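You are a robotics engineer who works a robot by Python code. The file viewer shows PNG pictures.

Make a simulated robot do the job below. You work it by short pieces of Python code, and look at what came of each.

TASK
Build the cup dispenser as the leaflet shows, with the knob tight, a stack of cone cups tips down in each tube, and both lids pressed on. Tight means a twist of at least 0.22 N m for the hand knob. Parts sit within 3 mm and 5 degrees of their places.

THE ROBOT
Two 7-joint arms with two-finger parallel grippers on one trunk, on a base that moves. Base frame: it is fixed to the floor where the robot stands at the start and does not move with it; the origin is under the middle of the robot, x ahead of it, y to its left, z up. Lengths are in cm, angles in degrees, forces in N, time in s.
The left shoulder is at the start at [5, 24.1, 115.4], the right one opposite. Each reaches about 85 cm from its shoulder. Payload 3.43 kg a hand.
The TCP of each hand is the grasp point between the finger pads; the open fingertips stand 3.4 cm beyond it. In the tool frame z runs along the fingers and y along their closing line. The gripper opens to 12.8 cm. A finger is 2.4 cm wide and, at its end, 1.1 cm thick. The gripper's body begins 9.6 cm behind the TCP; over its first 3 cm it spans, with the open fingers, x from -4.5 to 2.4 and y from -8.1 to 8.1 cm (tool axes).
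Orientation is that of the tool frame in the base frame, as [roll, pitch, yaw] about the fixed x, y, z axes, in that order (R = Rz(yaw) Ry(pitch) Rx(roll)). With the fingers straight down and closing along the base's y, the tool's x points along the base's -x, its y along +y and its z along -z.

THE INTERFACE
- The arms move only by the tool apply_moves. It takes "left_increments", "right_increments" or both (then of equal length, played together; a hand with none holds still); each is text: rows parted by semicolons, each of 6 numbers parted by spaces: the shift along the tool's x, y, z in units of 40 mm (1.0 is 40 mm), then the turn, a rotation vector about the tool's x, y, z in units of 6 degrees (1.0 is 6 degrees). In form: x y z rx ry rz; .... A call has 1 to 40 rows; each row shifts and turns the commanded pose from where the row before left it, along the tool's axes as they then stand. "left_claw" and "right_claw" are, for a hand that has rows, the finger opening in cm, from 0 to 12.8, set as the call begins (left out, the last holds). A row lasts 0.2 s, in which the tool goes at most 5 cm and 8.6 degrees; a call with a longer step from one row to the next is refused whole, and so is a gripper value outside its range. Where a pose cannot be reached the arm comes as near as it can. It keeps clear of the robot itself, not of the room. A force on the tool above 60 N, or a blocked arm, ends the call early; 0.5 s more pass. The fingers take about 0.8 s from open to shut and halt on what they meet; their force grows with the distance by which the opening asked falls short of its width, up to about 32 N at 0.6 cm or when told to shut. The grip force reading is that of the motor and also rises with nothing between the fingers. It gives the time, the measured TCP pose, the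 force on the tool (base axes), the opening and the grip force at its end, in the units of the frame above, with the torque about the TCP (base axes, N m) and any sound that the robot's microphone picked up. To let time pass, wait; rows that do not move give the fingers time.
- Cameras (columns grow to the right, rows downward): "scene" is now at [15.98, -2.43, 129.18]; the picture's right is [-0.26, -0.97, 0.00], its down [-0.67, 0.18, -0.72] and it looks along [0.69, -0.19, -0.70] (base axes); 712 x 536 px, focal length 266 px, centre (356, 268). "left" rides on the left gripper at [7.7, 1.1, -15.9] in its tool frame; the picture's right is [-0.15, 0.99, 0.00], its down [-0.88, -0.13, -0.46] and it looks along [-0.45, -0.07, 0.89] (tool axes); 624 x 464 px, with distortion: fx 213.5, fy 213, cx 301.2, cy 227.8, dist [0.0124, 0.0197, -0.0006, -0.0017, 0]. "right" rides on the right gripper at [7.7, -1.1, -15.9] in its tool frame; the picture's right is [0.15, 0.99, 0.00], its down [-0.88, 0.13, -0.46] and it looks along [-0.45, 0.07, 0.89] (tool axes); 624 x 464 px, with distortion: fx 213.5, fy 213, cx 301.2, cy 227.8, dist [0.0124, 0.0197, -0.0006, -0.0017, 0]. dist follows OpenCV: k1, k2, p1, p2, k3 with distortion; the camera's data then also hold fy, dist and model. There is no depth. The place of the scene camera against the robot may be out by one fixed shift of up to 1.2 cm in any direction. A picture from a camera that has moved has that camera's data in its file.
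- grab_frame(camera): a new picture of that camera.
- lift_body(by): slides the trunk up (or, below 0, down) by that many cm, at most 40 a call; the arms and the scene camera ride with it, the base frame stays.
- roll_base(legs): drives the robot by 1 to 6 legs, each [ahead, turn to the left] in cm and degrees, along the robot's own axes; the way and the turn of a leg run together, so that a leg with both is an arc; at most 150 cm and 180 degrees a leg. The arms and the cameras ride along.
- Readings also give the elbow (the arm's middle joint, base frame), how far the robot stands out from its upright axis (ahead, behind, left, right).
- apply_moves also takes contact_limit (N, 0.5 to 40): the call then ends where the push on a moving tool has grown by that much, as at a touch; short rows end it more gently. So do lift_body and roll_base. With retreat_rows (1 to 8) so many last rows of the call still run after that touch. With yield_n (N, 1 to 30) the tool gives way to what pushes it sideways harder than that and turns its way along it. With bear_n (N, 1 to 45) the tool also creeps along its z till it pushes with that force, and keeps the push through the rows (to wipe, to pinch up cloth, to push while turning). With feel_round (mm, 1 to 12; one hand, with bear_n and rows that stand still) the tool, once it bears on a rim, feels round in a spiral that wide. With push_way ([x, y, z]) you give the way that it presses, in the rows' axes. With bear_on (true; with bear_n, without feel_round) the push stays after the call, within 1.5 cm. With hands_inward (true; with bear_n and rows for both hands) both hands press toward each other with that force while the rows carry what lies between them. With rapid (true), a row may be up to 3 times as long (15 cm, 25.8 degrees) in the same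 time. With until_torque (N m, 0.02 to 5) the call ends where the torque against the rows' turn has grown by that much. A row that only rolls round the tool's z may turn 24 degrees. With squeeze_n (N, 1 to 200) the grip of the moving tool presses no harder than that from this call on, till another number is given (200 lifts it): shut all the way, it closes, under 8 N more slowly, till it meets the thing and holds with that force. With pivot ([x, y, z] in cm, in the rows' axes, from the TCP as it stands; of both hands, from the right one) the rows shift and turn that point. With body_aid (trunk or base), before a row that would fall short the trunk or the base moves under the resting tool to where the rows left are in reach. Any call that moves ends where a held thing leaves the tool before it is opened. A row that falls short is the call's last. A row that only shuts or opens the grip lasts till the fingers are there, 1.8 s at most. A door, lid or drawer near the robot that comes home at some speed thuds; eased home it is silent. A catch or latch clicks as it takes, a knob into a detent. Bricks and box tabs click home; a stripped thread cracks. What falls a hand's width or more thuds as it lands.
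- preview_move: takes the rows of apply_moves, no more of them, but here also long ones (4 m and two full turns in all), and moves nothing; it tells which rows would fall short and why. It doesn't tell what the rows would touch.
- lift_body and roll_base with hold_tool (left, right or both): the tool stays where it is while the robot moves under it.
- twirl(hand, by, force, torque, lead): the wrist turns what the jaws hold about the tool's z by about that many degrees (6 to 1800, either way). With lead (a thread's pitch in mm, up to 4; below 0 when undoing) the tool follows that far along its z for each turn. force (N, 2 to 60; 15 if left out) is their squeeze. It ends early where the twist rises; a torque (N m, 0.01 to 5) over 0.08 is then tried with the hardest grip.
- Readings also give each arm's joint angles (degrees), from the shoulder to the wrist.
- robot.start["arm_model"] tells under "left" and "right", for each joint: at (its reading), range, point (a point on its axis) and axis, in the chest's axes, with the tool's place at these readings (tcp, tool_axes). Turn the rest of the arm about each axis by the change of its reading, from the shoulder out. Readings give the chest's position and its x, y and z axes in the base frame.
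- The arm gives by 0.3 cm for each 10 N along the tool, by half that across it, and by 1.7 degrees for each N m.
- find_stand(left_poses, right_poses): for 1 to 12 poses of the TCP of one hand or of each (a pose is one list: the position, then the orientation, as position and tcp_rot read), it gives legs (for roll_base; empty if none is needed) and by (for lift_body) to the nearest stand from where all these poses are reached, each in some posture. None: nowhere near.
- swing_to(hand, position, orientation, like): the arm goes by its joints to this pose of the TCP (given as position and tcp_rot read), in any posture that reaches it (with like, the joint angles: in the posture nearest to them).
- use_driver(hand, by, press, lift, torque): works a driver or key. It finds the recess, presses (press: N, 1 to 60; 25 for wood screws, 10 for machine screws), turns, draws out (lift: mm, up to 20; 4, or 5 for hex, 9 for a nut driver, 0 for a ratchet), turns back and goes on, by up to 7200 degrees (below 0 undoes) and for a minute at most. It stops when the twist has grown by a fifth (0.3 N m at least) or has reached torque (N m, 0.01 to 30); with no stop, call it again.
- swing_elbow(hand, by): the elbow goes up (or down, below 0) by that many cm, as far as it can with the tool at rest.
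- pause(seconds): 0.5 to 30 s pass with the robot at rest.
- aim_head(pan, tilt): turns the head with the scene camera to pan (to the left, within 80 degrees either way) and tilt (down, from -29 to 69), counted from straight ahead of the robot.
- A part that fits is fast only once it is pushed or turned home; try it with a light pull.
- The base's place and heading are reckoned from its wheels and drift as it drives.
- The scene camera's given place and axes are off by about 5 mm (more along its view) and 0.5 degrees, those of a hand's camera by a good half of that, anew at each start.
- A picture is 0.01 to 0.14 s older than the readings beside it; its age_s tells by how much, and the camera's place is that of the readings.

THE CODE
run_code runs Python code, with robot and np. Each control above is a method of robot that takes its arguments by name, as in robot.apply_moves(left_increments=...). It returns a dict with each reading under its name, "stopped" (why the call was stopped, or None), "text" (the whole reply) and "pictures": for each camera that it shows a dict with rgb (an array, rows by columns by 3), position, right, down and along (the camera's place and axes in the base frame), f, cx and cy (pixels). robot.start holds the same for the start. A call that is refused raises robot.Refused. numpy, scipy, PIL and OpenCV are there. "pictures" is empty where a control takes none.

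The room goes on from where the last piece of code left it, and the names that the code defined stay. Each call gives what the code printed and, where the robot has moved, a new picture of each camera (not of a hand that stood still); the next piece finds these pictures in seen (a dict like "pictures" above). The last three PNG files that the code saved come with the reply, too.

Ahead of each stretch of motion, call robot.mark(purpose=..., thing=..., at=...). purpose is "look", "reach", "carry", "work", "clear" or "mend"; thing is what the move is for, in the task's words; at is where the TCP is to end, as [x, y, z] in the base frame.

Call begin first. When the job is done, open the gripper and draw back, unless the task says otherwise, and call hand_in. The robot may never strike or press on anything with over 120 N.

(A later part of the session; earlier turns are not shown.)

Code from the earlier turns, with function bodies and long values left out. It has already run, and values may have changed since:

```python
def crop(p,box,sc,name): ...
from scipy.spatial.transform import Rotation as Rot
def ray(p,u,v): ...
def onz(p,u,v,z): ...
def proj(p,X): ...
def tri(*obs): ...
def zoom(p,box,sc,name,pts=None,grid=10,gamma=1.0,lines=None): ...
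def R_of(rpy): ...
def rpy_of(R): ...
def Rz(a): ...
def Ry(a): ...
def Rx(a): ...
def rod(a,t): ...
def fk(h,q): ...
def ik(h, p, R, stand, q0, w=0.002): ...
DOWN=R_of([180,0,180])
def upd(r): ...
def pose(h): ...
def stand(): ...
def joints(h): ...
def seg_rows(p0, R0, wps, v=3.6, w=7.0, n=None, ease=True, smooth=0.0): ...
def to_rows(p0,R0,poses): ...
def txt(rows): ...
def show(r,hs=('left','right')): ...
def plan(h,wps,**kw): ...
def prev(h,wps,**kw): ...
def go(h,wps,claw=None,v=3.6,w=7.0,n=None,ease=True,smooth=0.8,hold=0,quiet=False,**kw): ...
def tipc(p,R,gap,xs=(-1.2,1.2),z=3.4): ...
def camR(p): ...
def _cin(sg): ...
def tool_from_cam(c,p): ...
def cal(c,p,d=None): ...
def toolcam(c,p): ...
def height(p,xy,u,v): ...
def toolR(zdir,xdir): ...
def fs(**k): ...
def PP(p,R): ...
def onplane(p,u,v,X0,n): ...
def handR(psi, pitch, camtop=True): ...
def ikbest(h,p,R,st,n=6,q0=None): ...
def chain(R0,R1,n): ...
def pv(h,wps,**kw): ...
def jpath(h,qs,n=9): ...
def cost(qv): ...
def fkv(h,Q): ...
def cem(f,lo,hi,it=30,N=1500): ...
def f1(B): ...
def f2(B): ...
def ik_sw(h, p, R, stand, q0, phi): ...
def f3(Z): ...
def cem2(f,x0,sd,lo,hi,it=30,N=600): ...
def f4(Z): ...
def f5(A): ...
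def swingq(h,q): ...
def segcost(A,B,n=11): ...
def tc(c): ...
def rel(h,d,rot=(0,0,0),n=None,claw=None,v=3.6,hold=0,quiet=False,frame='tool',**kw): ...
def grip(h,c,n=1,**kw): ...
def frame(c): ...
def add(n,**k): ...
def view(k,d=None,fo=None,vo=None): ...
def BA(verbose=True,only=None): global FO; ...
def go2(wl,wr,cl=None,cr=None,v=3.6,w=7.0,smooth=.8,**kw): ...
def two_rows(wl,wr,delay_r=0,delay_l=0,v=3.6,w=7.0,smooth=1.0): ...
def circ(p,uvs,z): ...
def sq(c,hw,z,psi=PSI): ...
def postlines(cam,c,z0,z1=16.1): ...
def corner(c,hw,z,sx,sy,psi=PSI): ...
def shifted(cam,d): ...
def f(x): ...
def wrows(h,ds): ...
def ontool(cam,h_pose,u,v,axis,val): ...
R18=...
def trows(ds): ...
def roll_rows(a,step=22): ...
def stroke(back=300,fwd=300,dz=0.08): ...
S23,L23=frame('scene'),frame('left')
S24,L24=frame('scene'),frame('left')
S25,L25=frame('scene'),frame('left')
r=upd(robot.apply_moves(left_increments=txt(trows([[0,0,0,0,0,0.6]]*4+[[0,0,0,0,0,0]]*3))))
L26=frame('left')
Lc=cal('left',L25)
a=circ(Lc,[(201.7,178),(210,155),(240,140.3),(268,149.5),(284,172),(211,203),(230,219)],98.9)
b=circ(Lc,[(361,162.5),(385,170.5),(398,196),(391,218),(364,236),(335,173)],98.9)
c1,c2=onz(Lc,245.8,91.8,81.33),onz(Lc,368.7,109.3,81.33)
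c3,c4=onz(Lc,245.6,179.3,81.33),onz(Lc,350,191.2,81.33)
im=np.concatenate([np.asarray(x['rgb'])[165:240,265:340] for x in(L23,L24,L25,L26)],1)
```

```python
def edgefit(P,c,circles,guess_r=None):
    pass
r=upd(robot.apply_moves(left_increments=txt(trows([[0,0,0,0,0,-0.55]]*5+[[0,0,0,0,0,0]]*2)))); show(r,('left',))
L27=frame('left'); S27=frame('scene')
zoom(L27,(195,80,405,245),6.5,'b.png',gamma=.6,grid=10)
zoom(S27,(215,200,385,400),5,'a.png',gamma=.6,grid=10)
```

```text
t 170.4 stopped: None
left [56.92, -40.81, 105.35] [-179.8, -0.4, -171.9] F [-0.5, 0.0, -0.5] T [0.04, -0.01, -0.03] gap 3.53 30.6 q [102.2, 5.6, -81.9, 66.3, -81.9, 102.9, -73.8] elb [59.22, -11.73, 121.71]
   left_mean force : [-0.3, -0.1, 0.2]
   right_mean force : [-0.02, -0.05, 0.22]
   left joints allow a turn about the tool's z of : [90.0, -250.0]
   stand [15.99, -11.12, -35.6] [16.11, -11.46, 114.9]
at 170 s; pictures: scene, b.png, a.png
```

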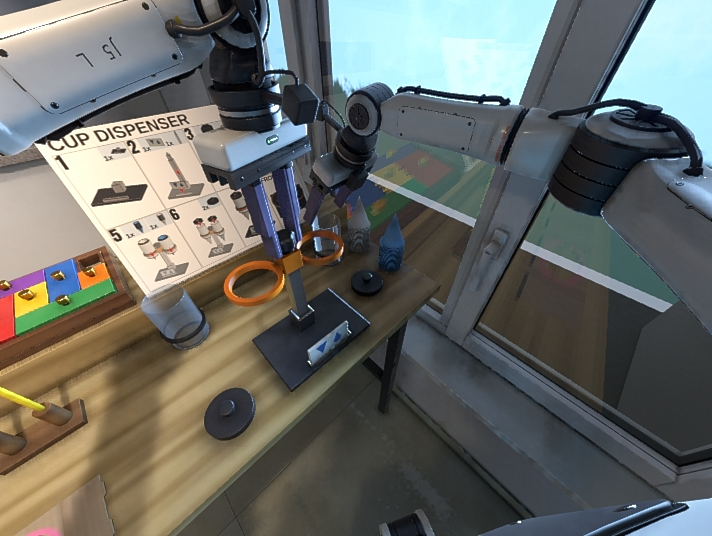

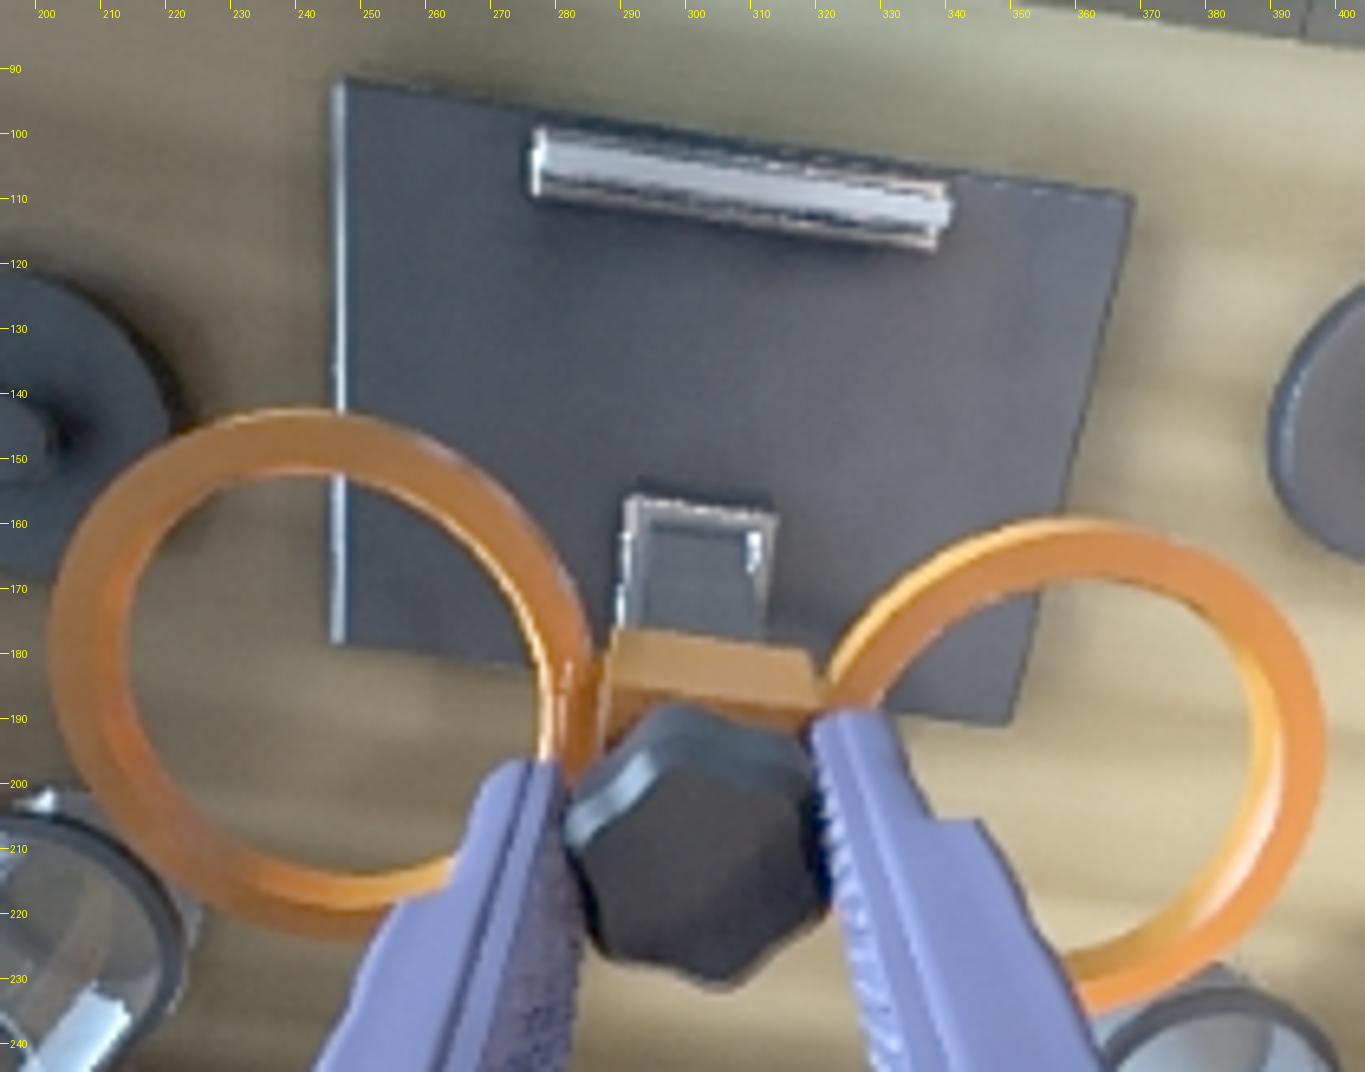

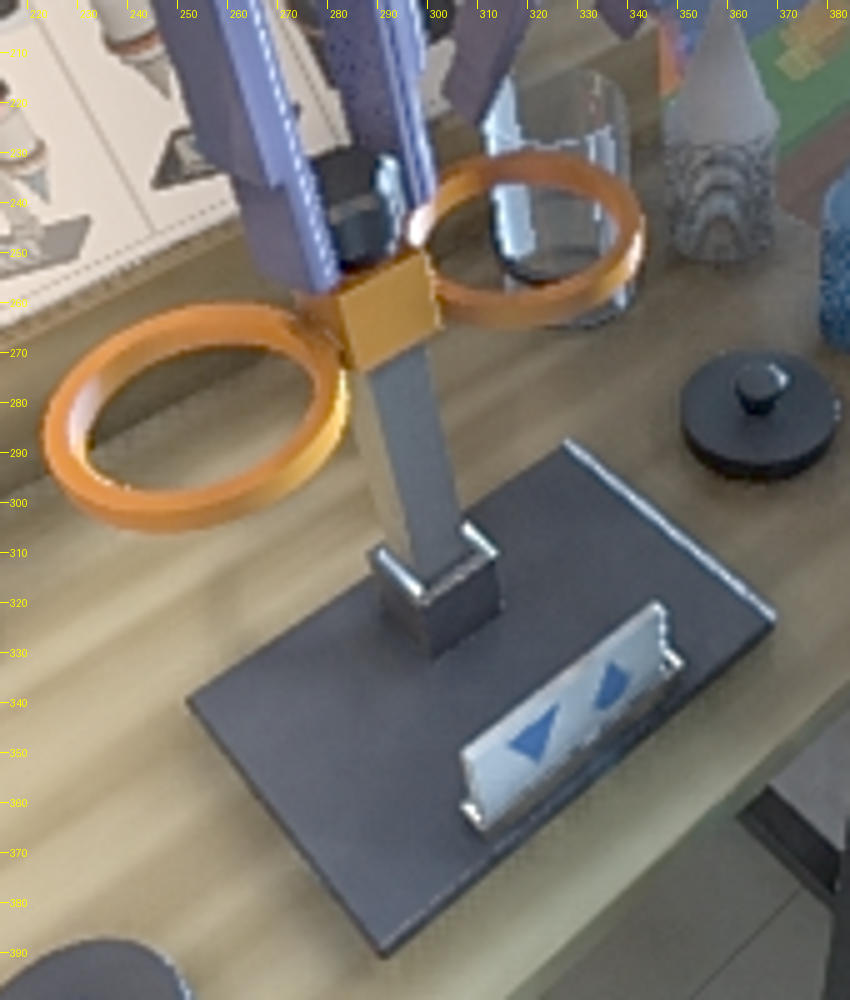

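```python
Rc=cal('right',R18); zoom(R18,(250,165,360,265),8,'b.png',gamma=.6,grid=5)
print(circ(Rc,[(302,183.3),(269.5,213),(278,193),(322,190),(334,218),(324,240),(300,250.5),(277,238)],92.05),tool_from_cam('right',R18)[0],pose('right')[0])
robot.mark(purpose='clear',thing='hand knob',at=[57,-40.8,110])
r=grip('left',5.0)
p,R=pose('left'); pr_,Rr_=pose('right')
TR=np.array([67.9,-60.3]); RT=handR(-12,60); dT=Rz(-12)@[1,0,0]
tR=np.r_[TR,92.6]-1.2*dT
wl=[(p+[0,0,5],R),([66,-31,108],Rz(0)@DOWN),([73.6,-24.8,101],Rz(-7)@DOWN),([74.1,-24.7,98.5],Rz(-7)@DOWN)]
wr=[(tR+[0,0,3],RT),(tR,RT)]
a,b=two_rows(wl,wr,smooth=.7,delay_r=2)
t=robot.preview_move(left_increments=txt(a),right_increments=txt(b))['text']; print(len(a),t)
if 'short' not in t:
    robot.mark(purpose='reach',thing='tubes',at=[74.1,-24.7,92.6])
    r=upd(robot.apply_moves(left_increments=txt(a),right_increments=txt(b),left_claw=8.6)); show(r)
    L28,R28=frame('left'),frame('right')
    zoom(L28,(245,145,360,255),9,'a.png',gamma=.7,grid=5); zoom(R28,(240,165,370,275),8,'c.png',gamma=.6,grid=5)
```

```text
(array([ 67.68, -60.45]), 3.56, 0.13) [ 66.26 -59.99  97.6 ] [ 66.11 -59.94  97.35]
t 171.2 stopped: None
left [56.93, -40.8, 105.35] [-179.8, -0.4, -171.9] F [-0.7, 0.4, -0.6] T [-0.02, -0.01, -0.02] gap 5.07 0.1 q [102.2, 5.6, -81.9, 66.3, -81.9, 102.9, -73.8] elb [59.22, -11.73, 121.71]
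   left_mean force : [-0.43, -0.36, -0.34]
   right_mean force : [-0.1, -0.24, 0.02]
   left joints allow a turn about the tool's z of : [90.0, -250.0]
   stand [15.99, -11.12, -35.6] [16.11, -11.46, 114.9]
12 every row is in reach
t 174.6 stopped: None
left [74.11, -24.58, 98.52] [179.9, -0.2, 173.2] F [0.7, 0.5, -0.7] T [0.0, -0.04, -0.02] gap 8.66 0.1 q [99.7, 36.3, -92.2, 76.0, -83.1, 95.3, -111.5] elb [64.5, 4.04, 119.37]
right [66.68, -60.23, 92.56] [179.9, -30.0, -12.1] F [-0.7, 0.3, 0.3] T [0.01, -0.02, -0.02] gap 8.63 0.0 q [91.4, 20.0, -96.5, 61.0, 83.8, -56.9, -159.3] elb [25.17, -58.21, 115.27]
   left joints allow a turn about the tool's z of : [60.0, -280.0]
   right joints allow a turn about the tool's z of : [330.0, -10.0]
   stand [15.99, -11.12, -35.6] [16.04, -11.37, 114.82]
at 175 s; pictures: scene, right, left, b.png, a.png, c.png
```

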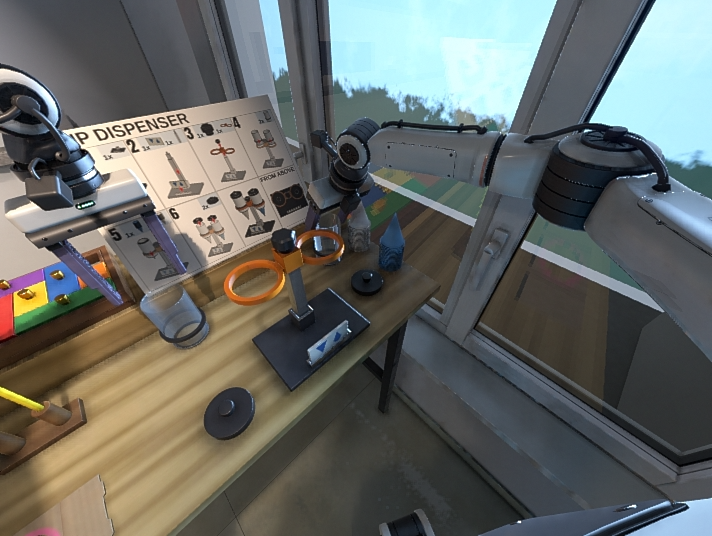

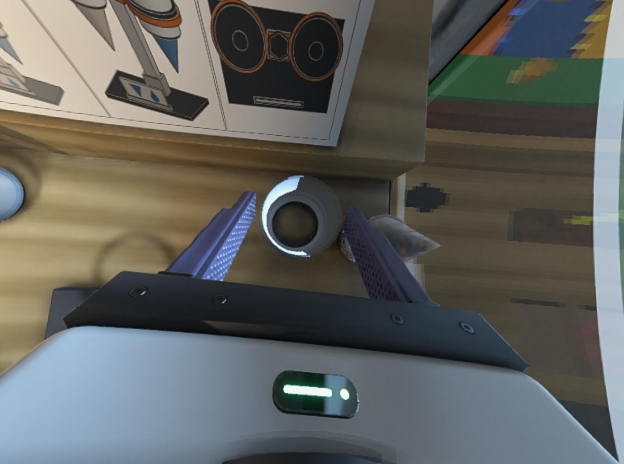

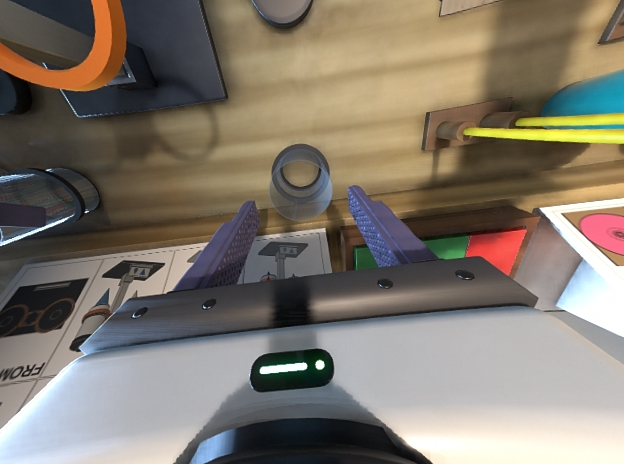

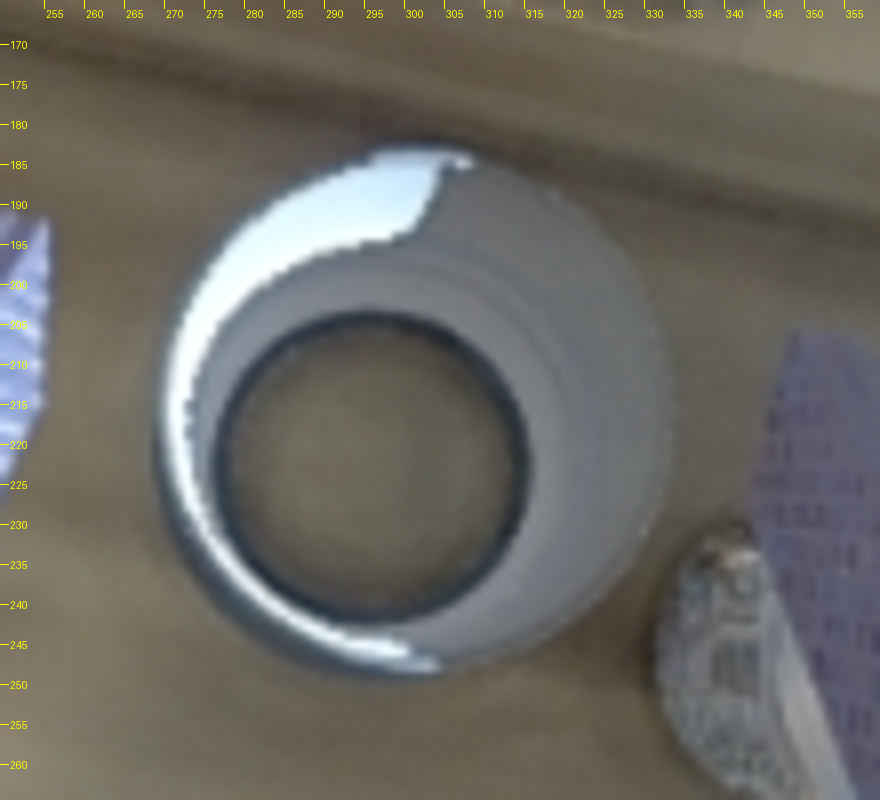

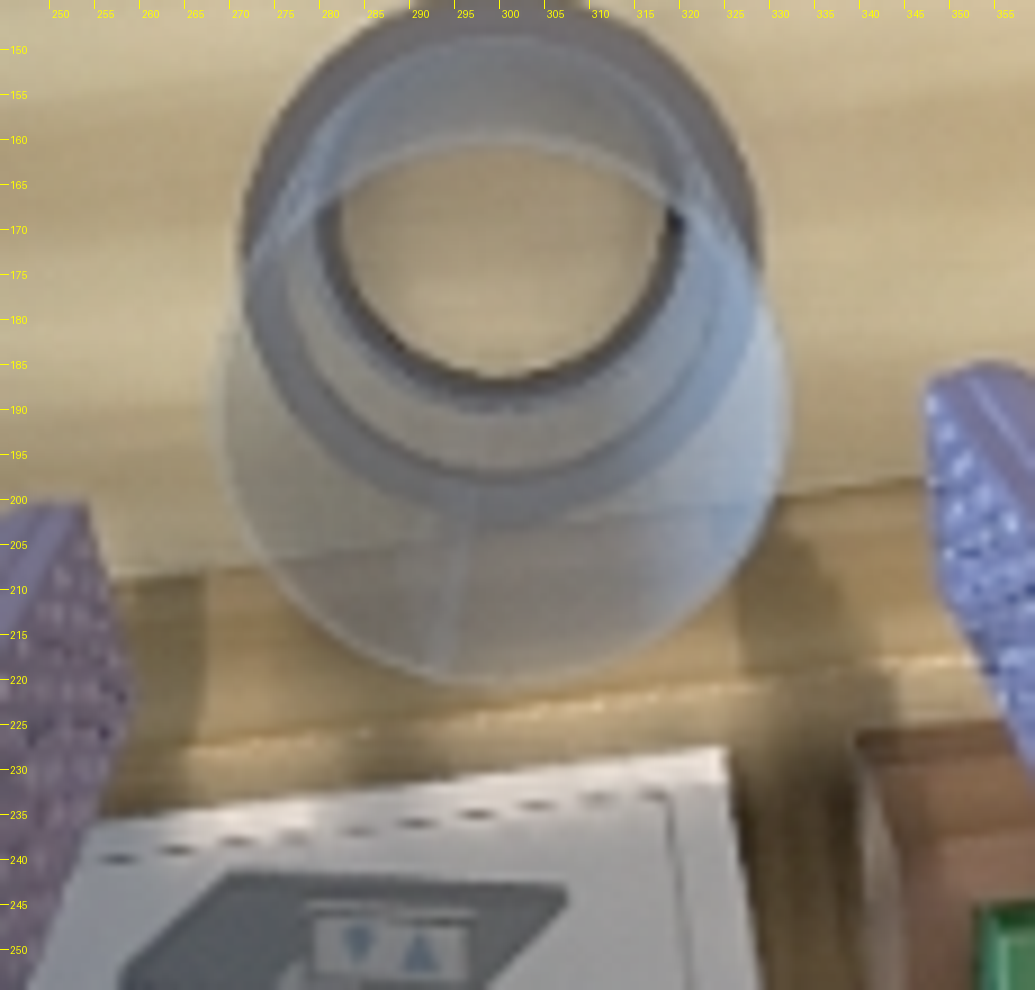

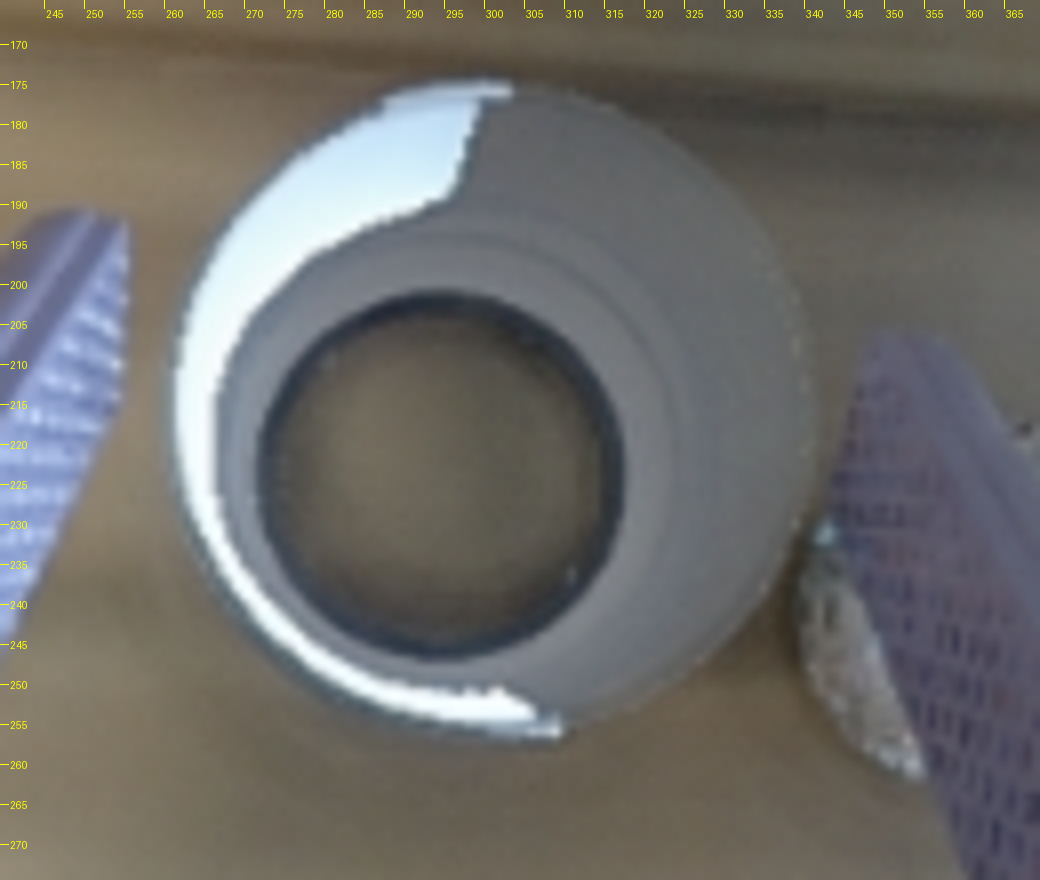

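```python
def camat(c,p,R):
    # calibrated hand camera for a given tool pose
    t=tc(c); q=dict(t); q['position']=p+R@t['position']
    for a in('right','down','along'): q[a]=R@t[a]
    return q
def best(h,P):
    a,A=pose(h); b,B=tool_from_cam(h,P); return (a+b)/2,Rot.from_matrix([A,B]).mean().as_matrix()
pl,Rl=best('left',L28); C=camat('left',pl,Rl); print(pl)
print('L top',circ(C,[(299,159),(267.5,190),(273,208),(299,221.3),(323,211),(332.5,190),(278,168),(321,168)],92.05),'lip',circ(C,[(282.2,168),(287,180),(300,186.7),(313,181),(318.7,168)],80.6),'collar',circ(C,[(271,172),(280,153),(300,143.5),(320,152),(329.3,173),(300,203)],83.6))
pr2,Rr2=best('right',R28); C=camat('right',pr2,Rr2); print(pr2)
a=circ(C,[(300,174.3),(260.8,214),(272,186.3),(328,184.5),(342,215),(332,243),(303,256.8),(272,243.5)],92.05); b=circ(C,[(294.5,200.6),(271.3,224),(294.5,247.3),(317.8,224),(278,207.5),(311,240.5)],80.6)
print('R top',a,'lip',b,'in tool',Rr2.T@(np.r_[a[0],92.05]-pr2),Rr2.T@(np.r_[b[0],80.06]-pr2))
```

```text
[ 74.16 -24.63  98.57]
L top (array([ 73.89, -24.77]), 3.45, 0.08) lip (array([ 73.79, -24.67]), 2.81, 0.05) collar (array([ 74.09, -24.77]), 4.18, 0.08)
[ 66.73 -60.2   92.67]
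R top (array([ 67.69, -60.45]), 3.47, 0.04) lip (array([ 67.71, -60.34]), 3.22, 0.01) in tool [0.54 0.04 1.03] [-5.46 -0.09 11.41]
at 175 s; pictures: none, as the robot has not moved
```

```python
p,R=pose('left')
r=go('left',[(p+[-0.28,-0.1,-2.5],R),(p+[-0.28,-0.1,-5.95],R)],v=2.2,smooth=.4)
z=txt([np.zeros(6)]*2)
r=upd(robot.apply_moves(left_increments=z,right_increments=z,left_claw=0,right_claw=0,squeeze_n=20)); show(r)
L29,R29=frame('left'),frame('right')
zoom(L29,(245,145,360,265),8,'a.png',gamma=.7,grid=5); zoom(R29,(240,165,370,275),8,'c.png',gamma=.6,grid=5)
```

```text
t 176.0 stopped: None
left [73.91, -24.72, 92.54] [179.9, -0.2, 173.2] F [-0.2, 0.2, 0.4] T [0.02, 0.01, -0.02] gap 8.66 0.0 q [93.9, 36.7, -93.9, 78.0, -86.5, 89.2, -110.3] elb [64.84, 3.77, 116.33]
   left joints allow a turn about the tool's z of : [60.0, -280.0]
   stand [15.99, -11.12, -35.6] [16.04, -11.37, 114.82]
t 177.4 stopped: None
left [73.92, -24.7, 92.54] [179.9, -0.2, 173.2] F [0.2, 0.6, 0.1] T [-0.02, 0.0, 0.0] gap 6.93 18.6 q [93.9, 36.8, -93.9, 78.0, -86.5, 89.1, -110.3] elb [65.08, 4.3, 116.54]
right [66.74, -60.19, 92.66] [179.9, -30.0, -12.1] F [0.4, 0.2, 0.0] T [-0.03, 0.02, -0.02] gap 6.94 18.0 q [91.4, 19.8, -96.5, 60.6, 83.9, -56.9, -159.6] elb [25.48, -58.48, 115.35]
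   left_mean force : [0.33, 0.18, -0.1]
   right_mean force : [0.21, 0.06, -0.03]
   left joints allow a turn about the tool's z of : [60.0, -280.0]
   right joints allow a turn about the tool's z of : [330.0, -10.0]
   stand [15.99, -11.12, -35.6] [16.04, -11.36, 114.82]
at 177 s; pictures: scene, right, left, a.png, c.png
```

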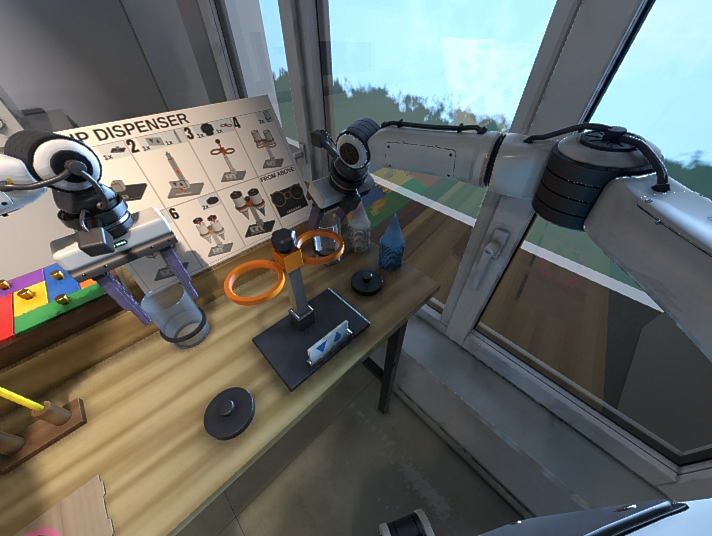

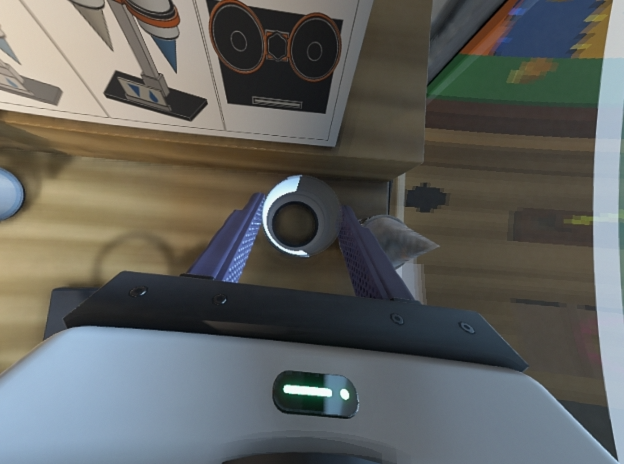

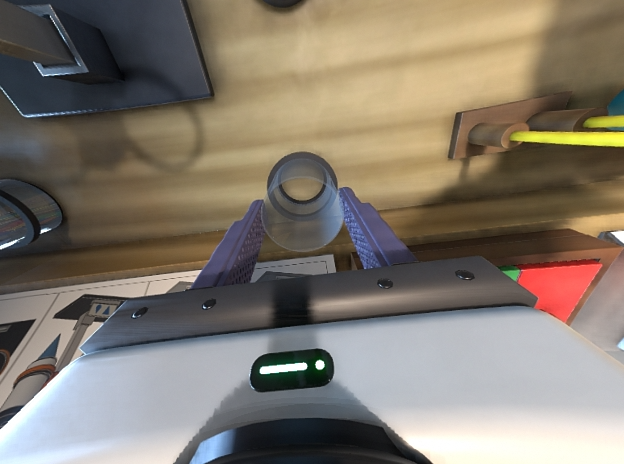

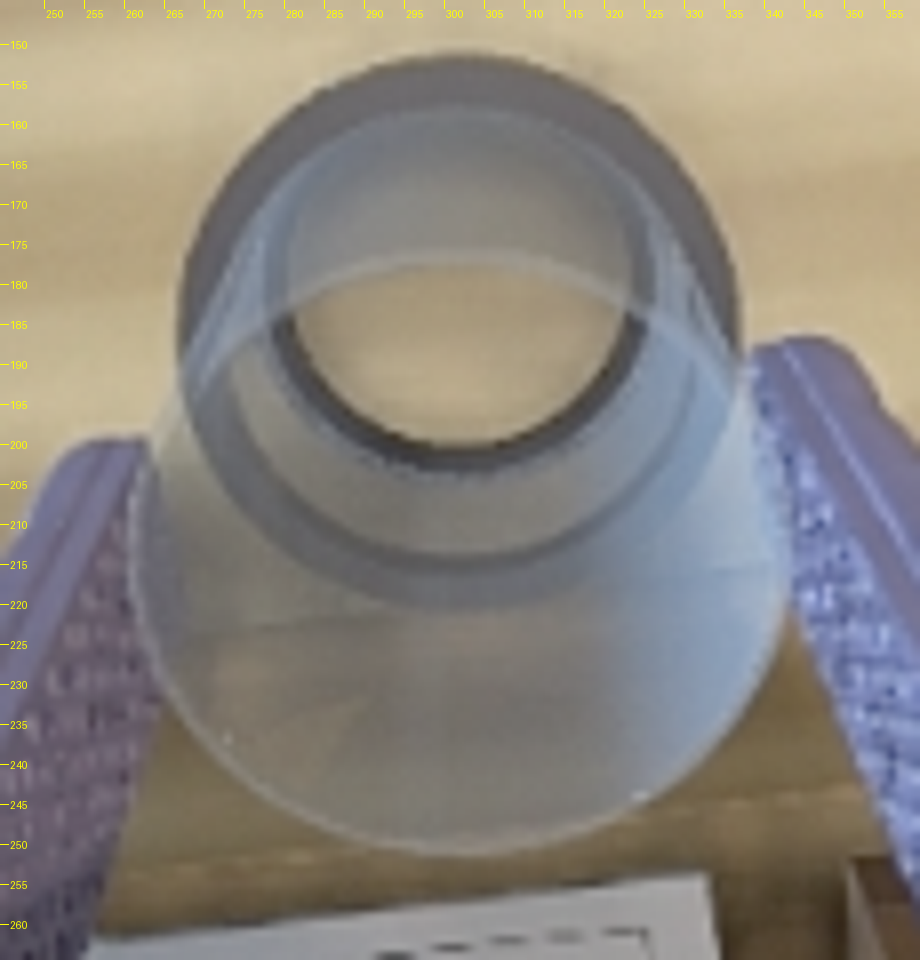

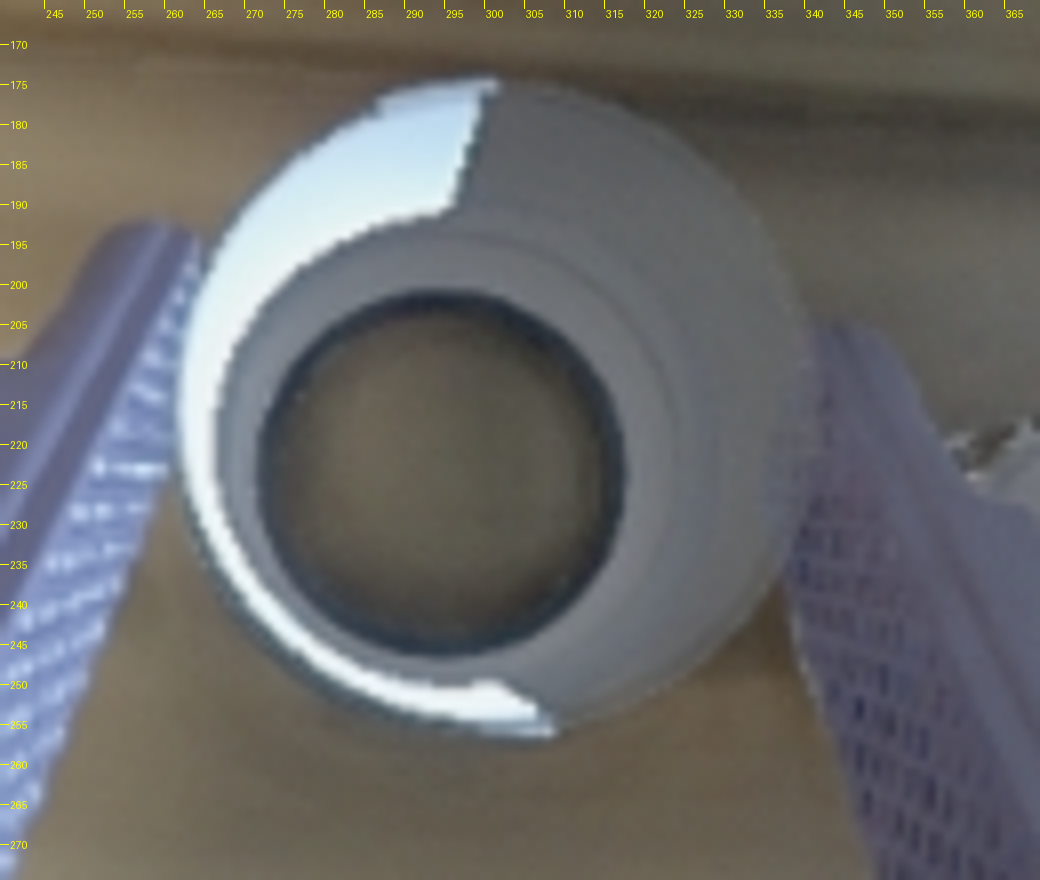

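```python
pl,Rl=best('left',L29); C=camat('left',pl,Rl)
a=circ(C,[(302,175.6),(260.3,215),(268,236),(302,251.7),(331,240),(343.3,212),(278,183),(326,184)],92.05); b=circ(C,[(281.2,184),(288,195),(302,200),(316,194),(322.7,184)],80.6); c=circ(C,[(266.6,184),(277,161),(302,151),(326,160),(337.2,184),(302,221)],83.65)
print(pl,a,b,c)
tubeL_t=Rl.T@(np.r_[(a[0]+b[0]+c[0])/3,80.06]-pl); upL_t=Rl.T@[0,0,1]; print(tubeL_t,upL_t)
tubeR_t=np.array([-5.46,-0.03,11.41]); upR_t=Rr2.T@[0,0,1]
RINGR=np.array([56.1,-46.94]); RINGL=np.array([57.83,-34.62])
p,R=pose('left'); pr_,Rr_=pose('right')
RT2=Rz(-3)@Rr2
tR=np.r_[RINGR+[0,-0.05],101.6]-RT2@tubeR_t; print(tR)
wr=[(pr_+[0,0,9],Rr_),([64,-57.5,113.5],RT2),(tR+[0,0,2],RT2),(tR,RT2)]
wl=[(p+[0,0,8],R),([67,-23.5,114],R)]
a,b=two_rows(wl,wr,smooth=.9,delay_l=3)
t=robot.preview_move(left_increments=txt(a),right_increments=txt(b))['text']; print(len(a),t)
if 'short' not in t:
    robot.mark(purpose='carry',thing='right tube',at=[float(x) for x in tR-[0,0,5.7]])
    r=upd(robot.apply_moves(left_increments=txt(a),right_increments=txt(b))); show(r)
    S30,L30,R30=frame('scene'),frame('left'),frame('right')
    zoom(R30,(225,165,365,285),8,'a.png',gamma=.6,grid=5); zoom(S30,(265,165,365,275),10,'b.png',gamma=.6,grid=5)
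```

```text
[ 73.9  -24.76  92.59] (array([ 73.88, -24.78]), 3.44, 0.04) (array([ 73.72, -24.67]), 2.79, 0.05) (array([ 74.01, -24.74]), 4.22, 0.04)
[ 0.    0.01 12.53] [ 0.  0. -1.]
[ 55.15 -46.75 114.21]
13 every row is in reach
t 180.5 stopped: None
left [67.02, -23.33, 113.87] [179.9, -0.2, 173.2] F [-0.5, -1.0, -0.8] T [0.04, 0.02, 0.01] gap 6.93 18.5 q [120.5, 34.7, -95.0, 80.8, -66.7, 106.1, -103.0] elb [61.96, 4.8, 128.26]
right [55.05, -46.81, 114.3] [179.8, -30.1, -14.8] F [-0.2, -0.2, -1.8] T [0.03, 0.0, -0.02] gap 6.94 17.8 q [117.4, 28.6, -88.6, 96.6, 92.9, -81.6, -130.4] elb [18.58, -59.23, 128.09]
   left joints allow a turn about the tool's z of : [70.0, -290.0]
   right joints allow a turn about the tool's z of : [300.0, -40.0]
   stand [15.99, -11.12, -35.6] [15.9, -11.54, 115.03]
at 180 s; pictures: scene, right, left, a.png, b.png
```

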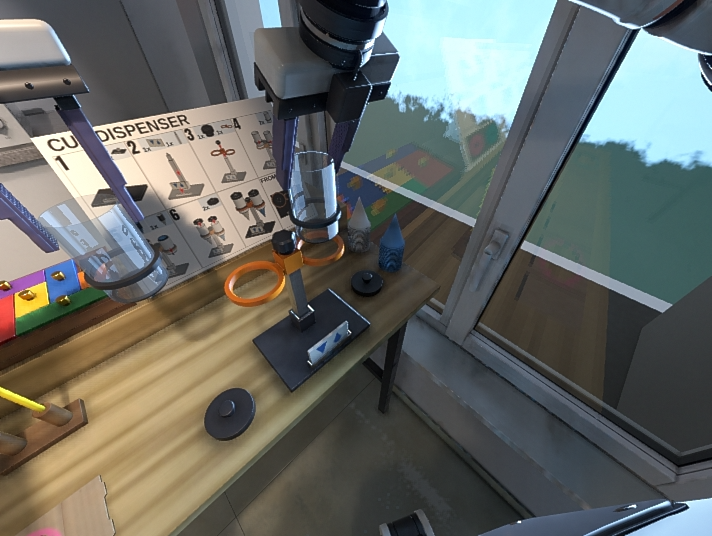

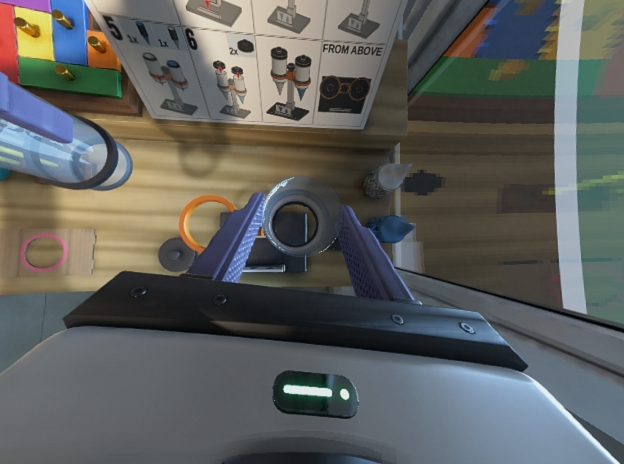

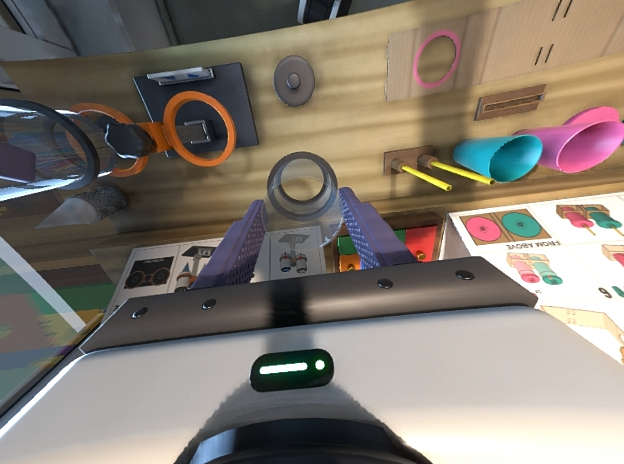

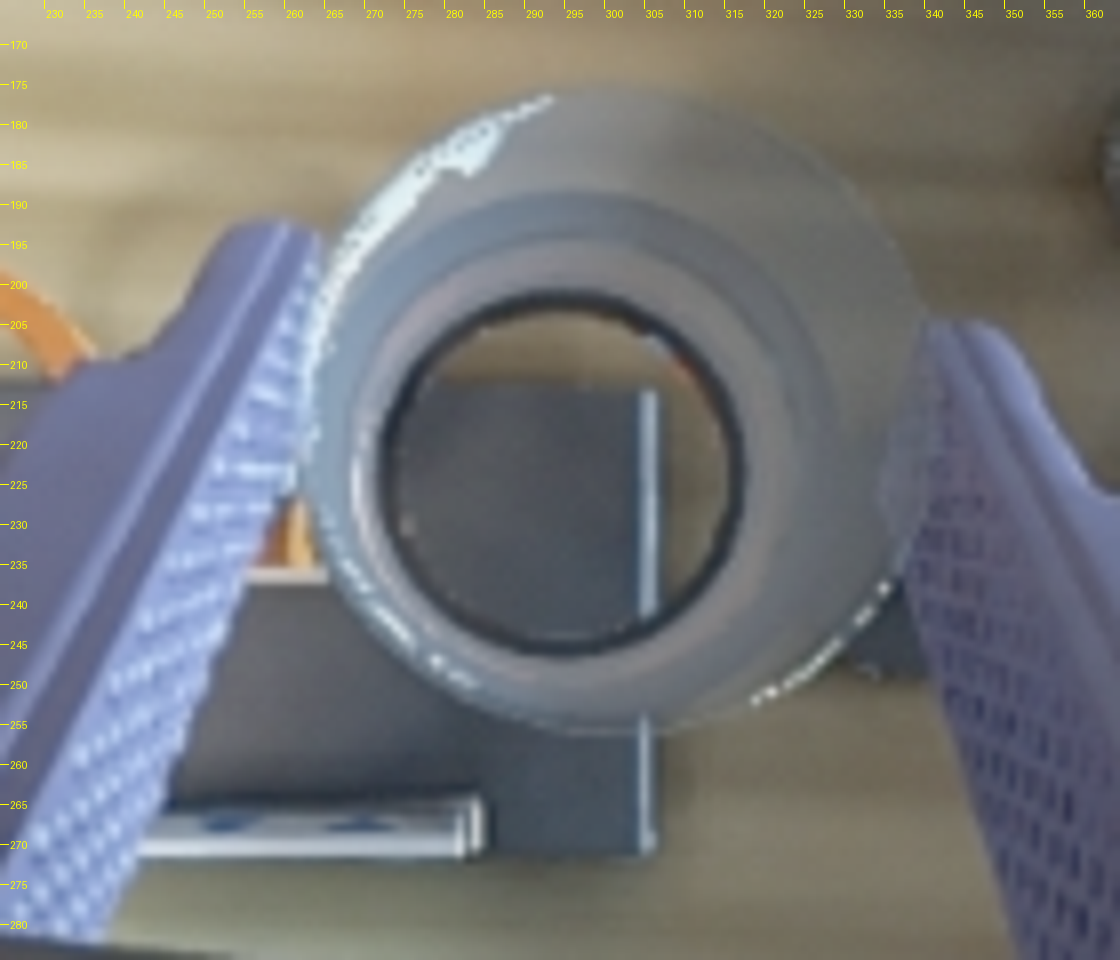

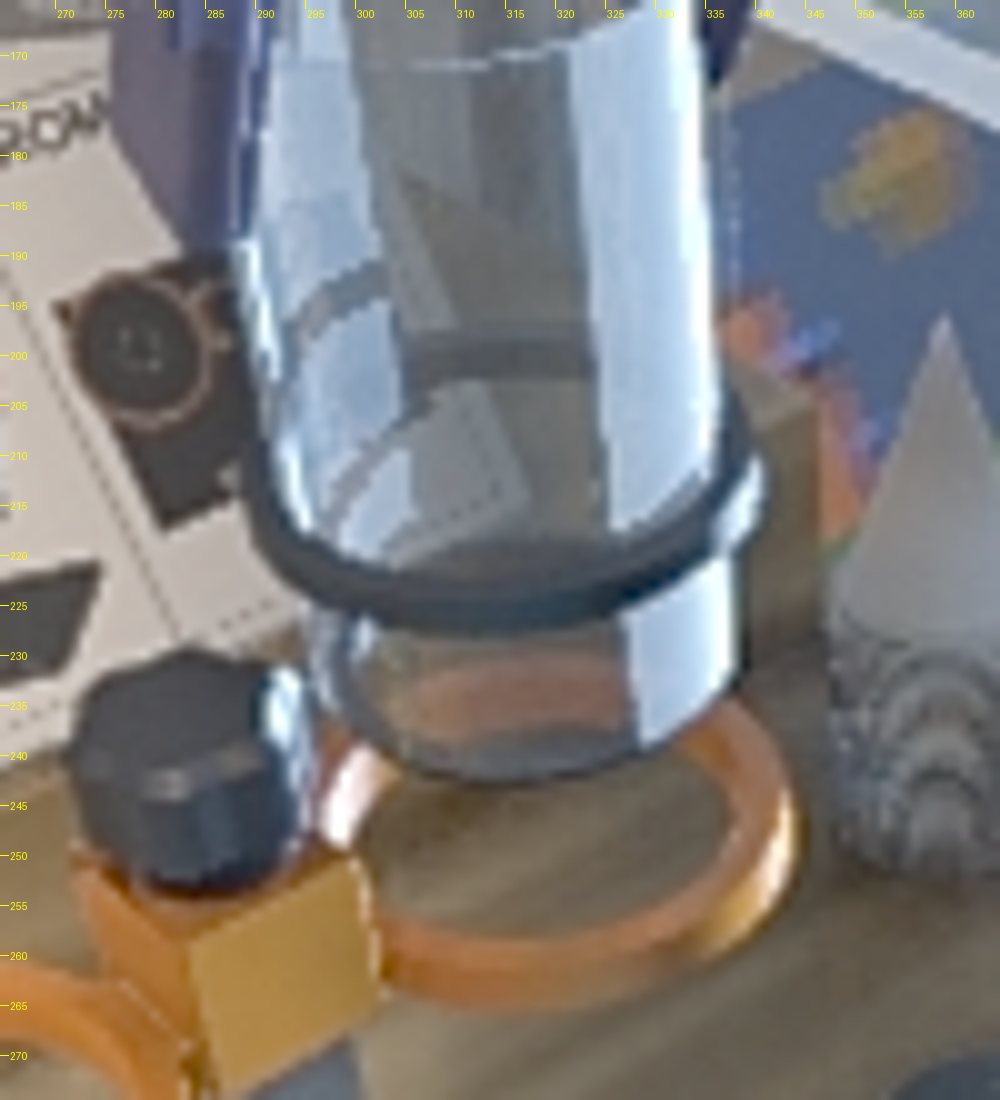

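```python
pr3,Rr3=best('right',R30); C=camat('right',pr3,Rr3); tb=pr3+Rr3@tubeR_t; print('tube bottom',tb,Rr3@upR_t)
print('lip',circ(C,[(294.5,200.2),(271.3,223.6),(294.5,247),(317.8,223.6)],tb[2]+.55))
e=onz(C,308.5,211,97.9); print('sliver',e,e[:2]-tb[:2],np.linalg.norm(e[:2]-tb[:2]))
zoom(R30,(165,185,285,265),10,'a.png',gamma=.6,grid=5)
print('plate corners',onz(C,306.6,213,81.33),onz(C,306.4,271.5,81.33))
Sx=cal('scene',S30)
print('scene ring',circ(Sx,[(319,229.8),(338,235),(344.3,246),(336,256.5),(318,262),(303,260)],98.9),'tube foot',circ(Sx,[(316,243.2),(304,240.5),(296.5,232),(330,239.5),(338,231.5)],tb[2]),'collar',circ(Sx,[(314,227.8),(299,225),(290,217),(330,224),(340.5,214)],tb[2]+3.0))
```

```text
tube bottom [ 56.11 -47.12 101.79] [-0.  0.  1.]
lip (array([ 56.17, -47.07]), 3.22, 0.02)
sliver [ 58.16 -49.75  97.9 ] [ 2.05 -2.63] 3.3352430367249224
plate corners [ 59.62 -51.33  81.33] [ 45.92 -49.46  81.33]
scene ring (array([ 56.14, -47.22]), 4.51, 0.11) tube foot (array([ 56.4 , -47.68]), 3.56, 0.07) collar (array([ 56.88, -48.12]), 4.17, 0.06)
at 180 s; pictures: a.png
```

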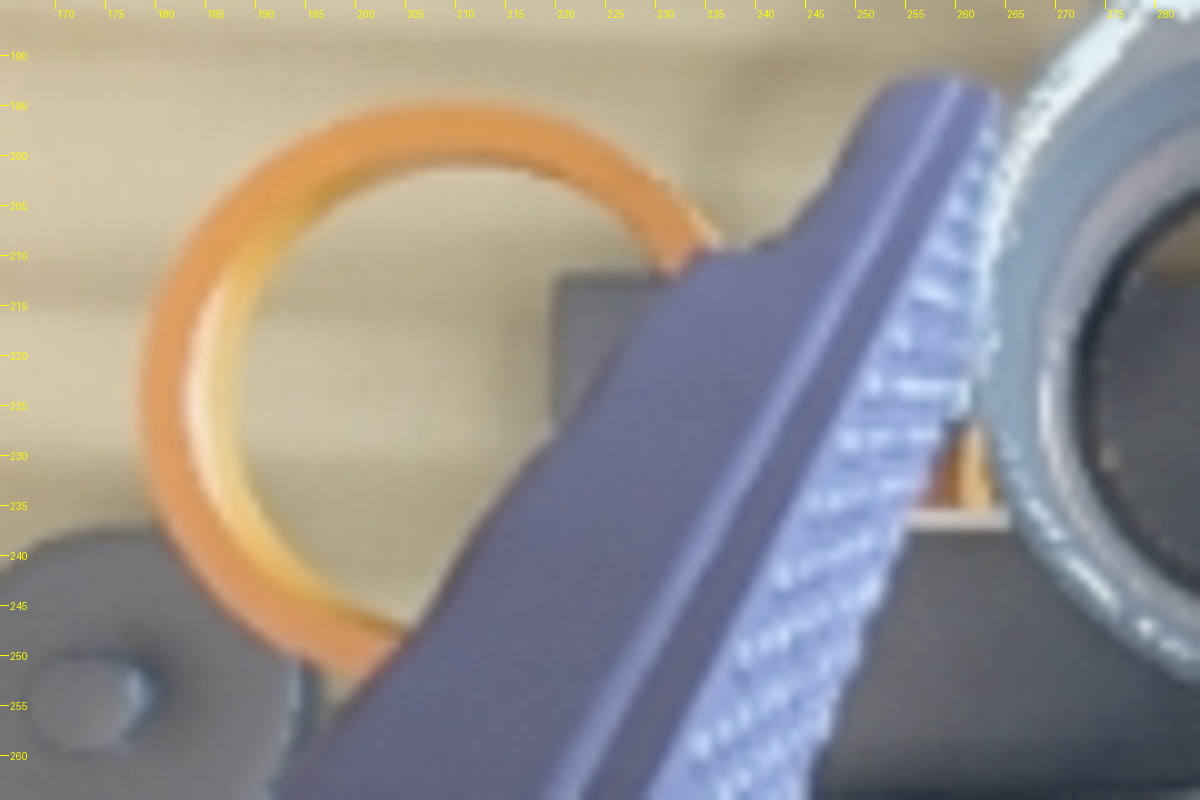

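```python
a=circ(C,[(210,194.3),(178.2,224),(184,206),(195,197.5),(225,198),(234,206),(184,243),(196,252)],98.9); b=circ(C,[(188.5,224),(193,208.5),(210,201.3),(222,203.5),(230,211),(194,240),(204,246.5)],97.85); print(a,b)
print('hub near-right bottom corner',onz(C,263.5,235.3,97.85),'top',onz(C,260.3,235.3,101.2))
for yaw in(-7.5,-8.2): print(a[0]-12.44*(Rz(yaw)@[0,1,0])[:2])
Cl=cal('left',L30); zoom(L30,(60,60,270,185),6,'a.png',gamma=.6,grid=10)
```

```text
(array([ 57.88, -34.68]), 4.49, 0.08) (array([ 57.98, -34.6 ]), 3.51, 0.17)
hub near-right bottom corner [ 55.23 -42.22  97.85] top [ 55.2 -42.1 101.2]
[ 56.26 -47.02]
[ 56.11 -46.99]
at 180 s; pictures: a.png
```

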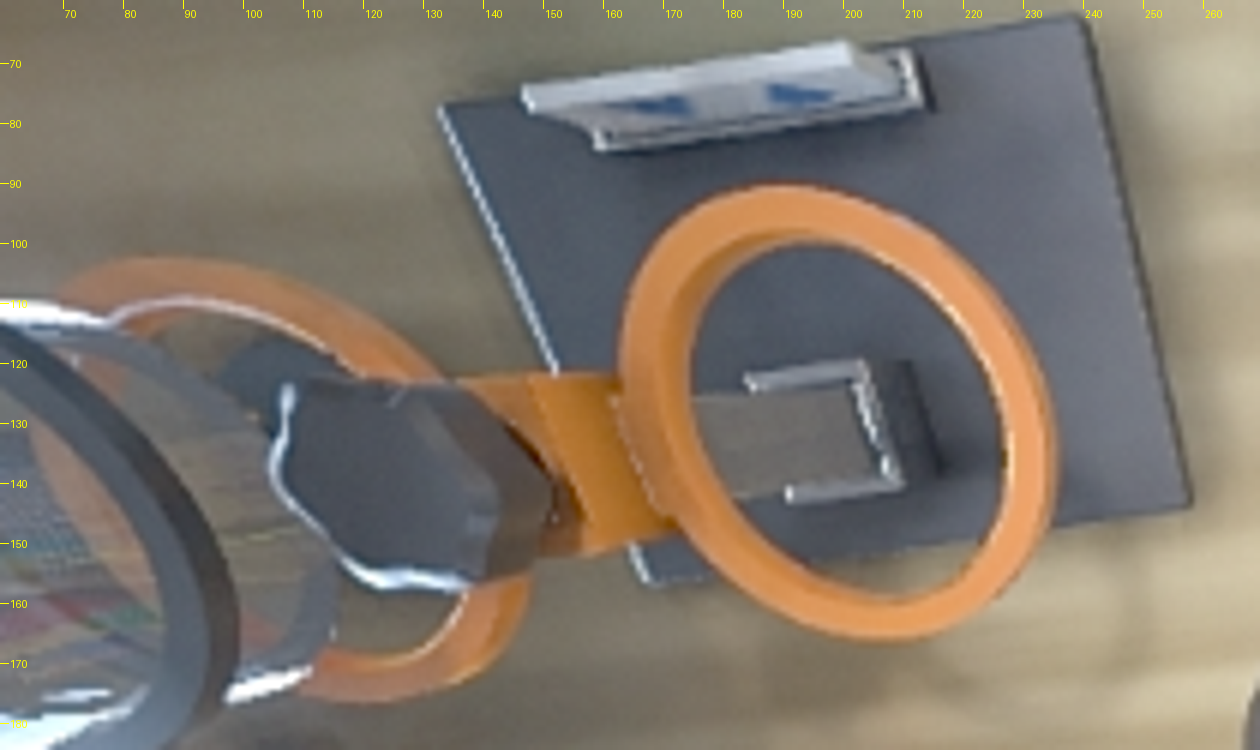

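```python
ds=[[0,0.06,-0.45],[0,0.06,-0.5]]+[[0,0,-0.5]]*3+[[0,0,-0.35]]*4+[[0,0,-0.45]]*6
r=upd(robot.apply_moves(right_increments=txt(wrows('right',ds)),contact_limit=5)); show(r,('right',))
p,R=pose('right'); print(p+R@tubeR_t)
S31=frame('scene'); zoom(S31,(265,175,365,295),9,'b.png',gamma=.6,grid=5)
```

```text
t 184.3 stopped: stopped in row 15 (right hand): the force on the tool changed by as much as was asked; the commanded pose now lies on the row's line, as far along as the tool got
right [54.87, -46.7, 107.91] [179.9, -30.2, -14.9] F [0.2, 1.0, 1.0] T [0.05, -0.02, -0.01] gap 6.94 17.8 q [112.5, 30.7, -92.6, 103.3, 86.5, -75.9, -125.5] elb [18.64, -60.27, 125.6]
   right joints allow a turn about the tool's z of : [300.0, -40.0]
   stopped in row 15 (right hand) : the force on the tool changed by as much as was asked; the commanded pose now lies on the row's line, as far along as the tool got
   stand [15.99, -11.11, -35.6] [15.95, -11.44, 114.96]
[ 55.86 -46.95  95.3 ]
at 184 s; pictures: scene, right, b.png
```

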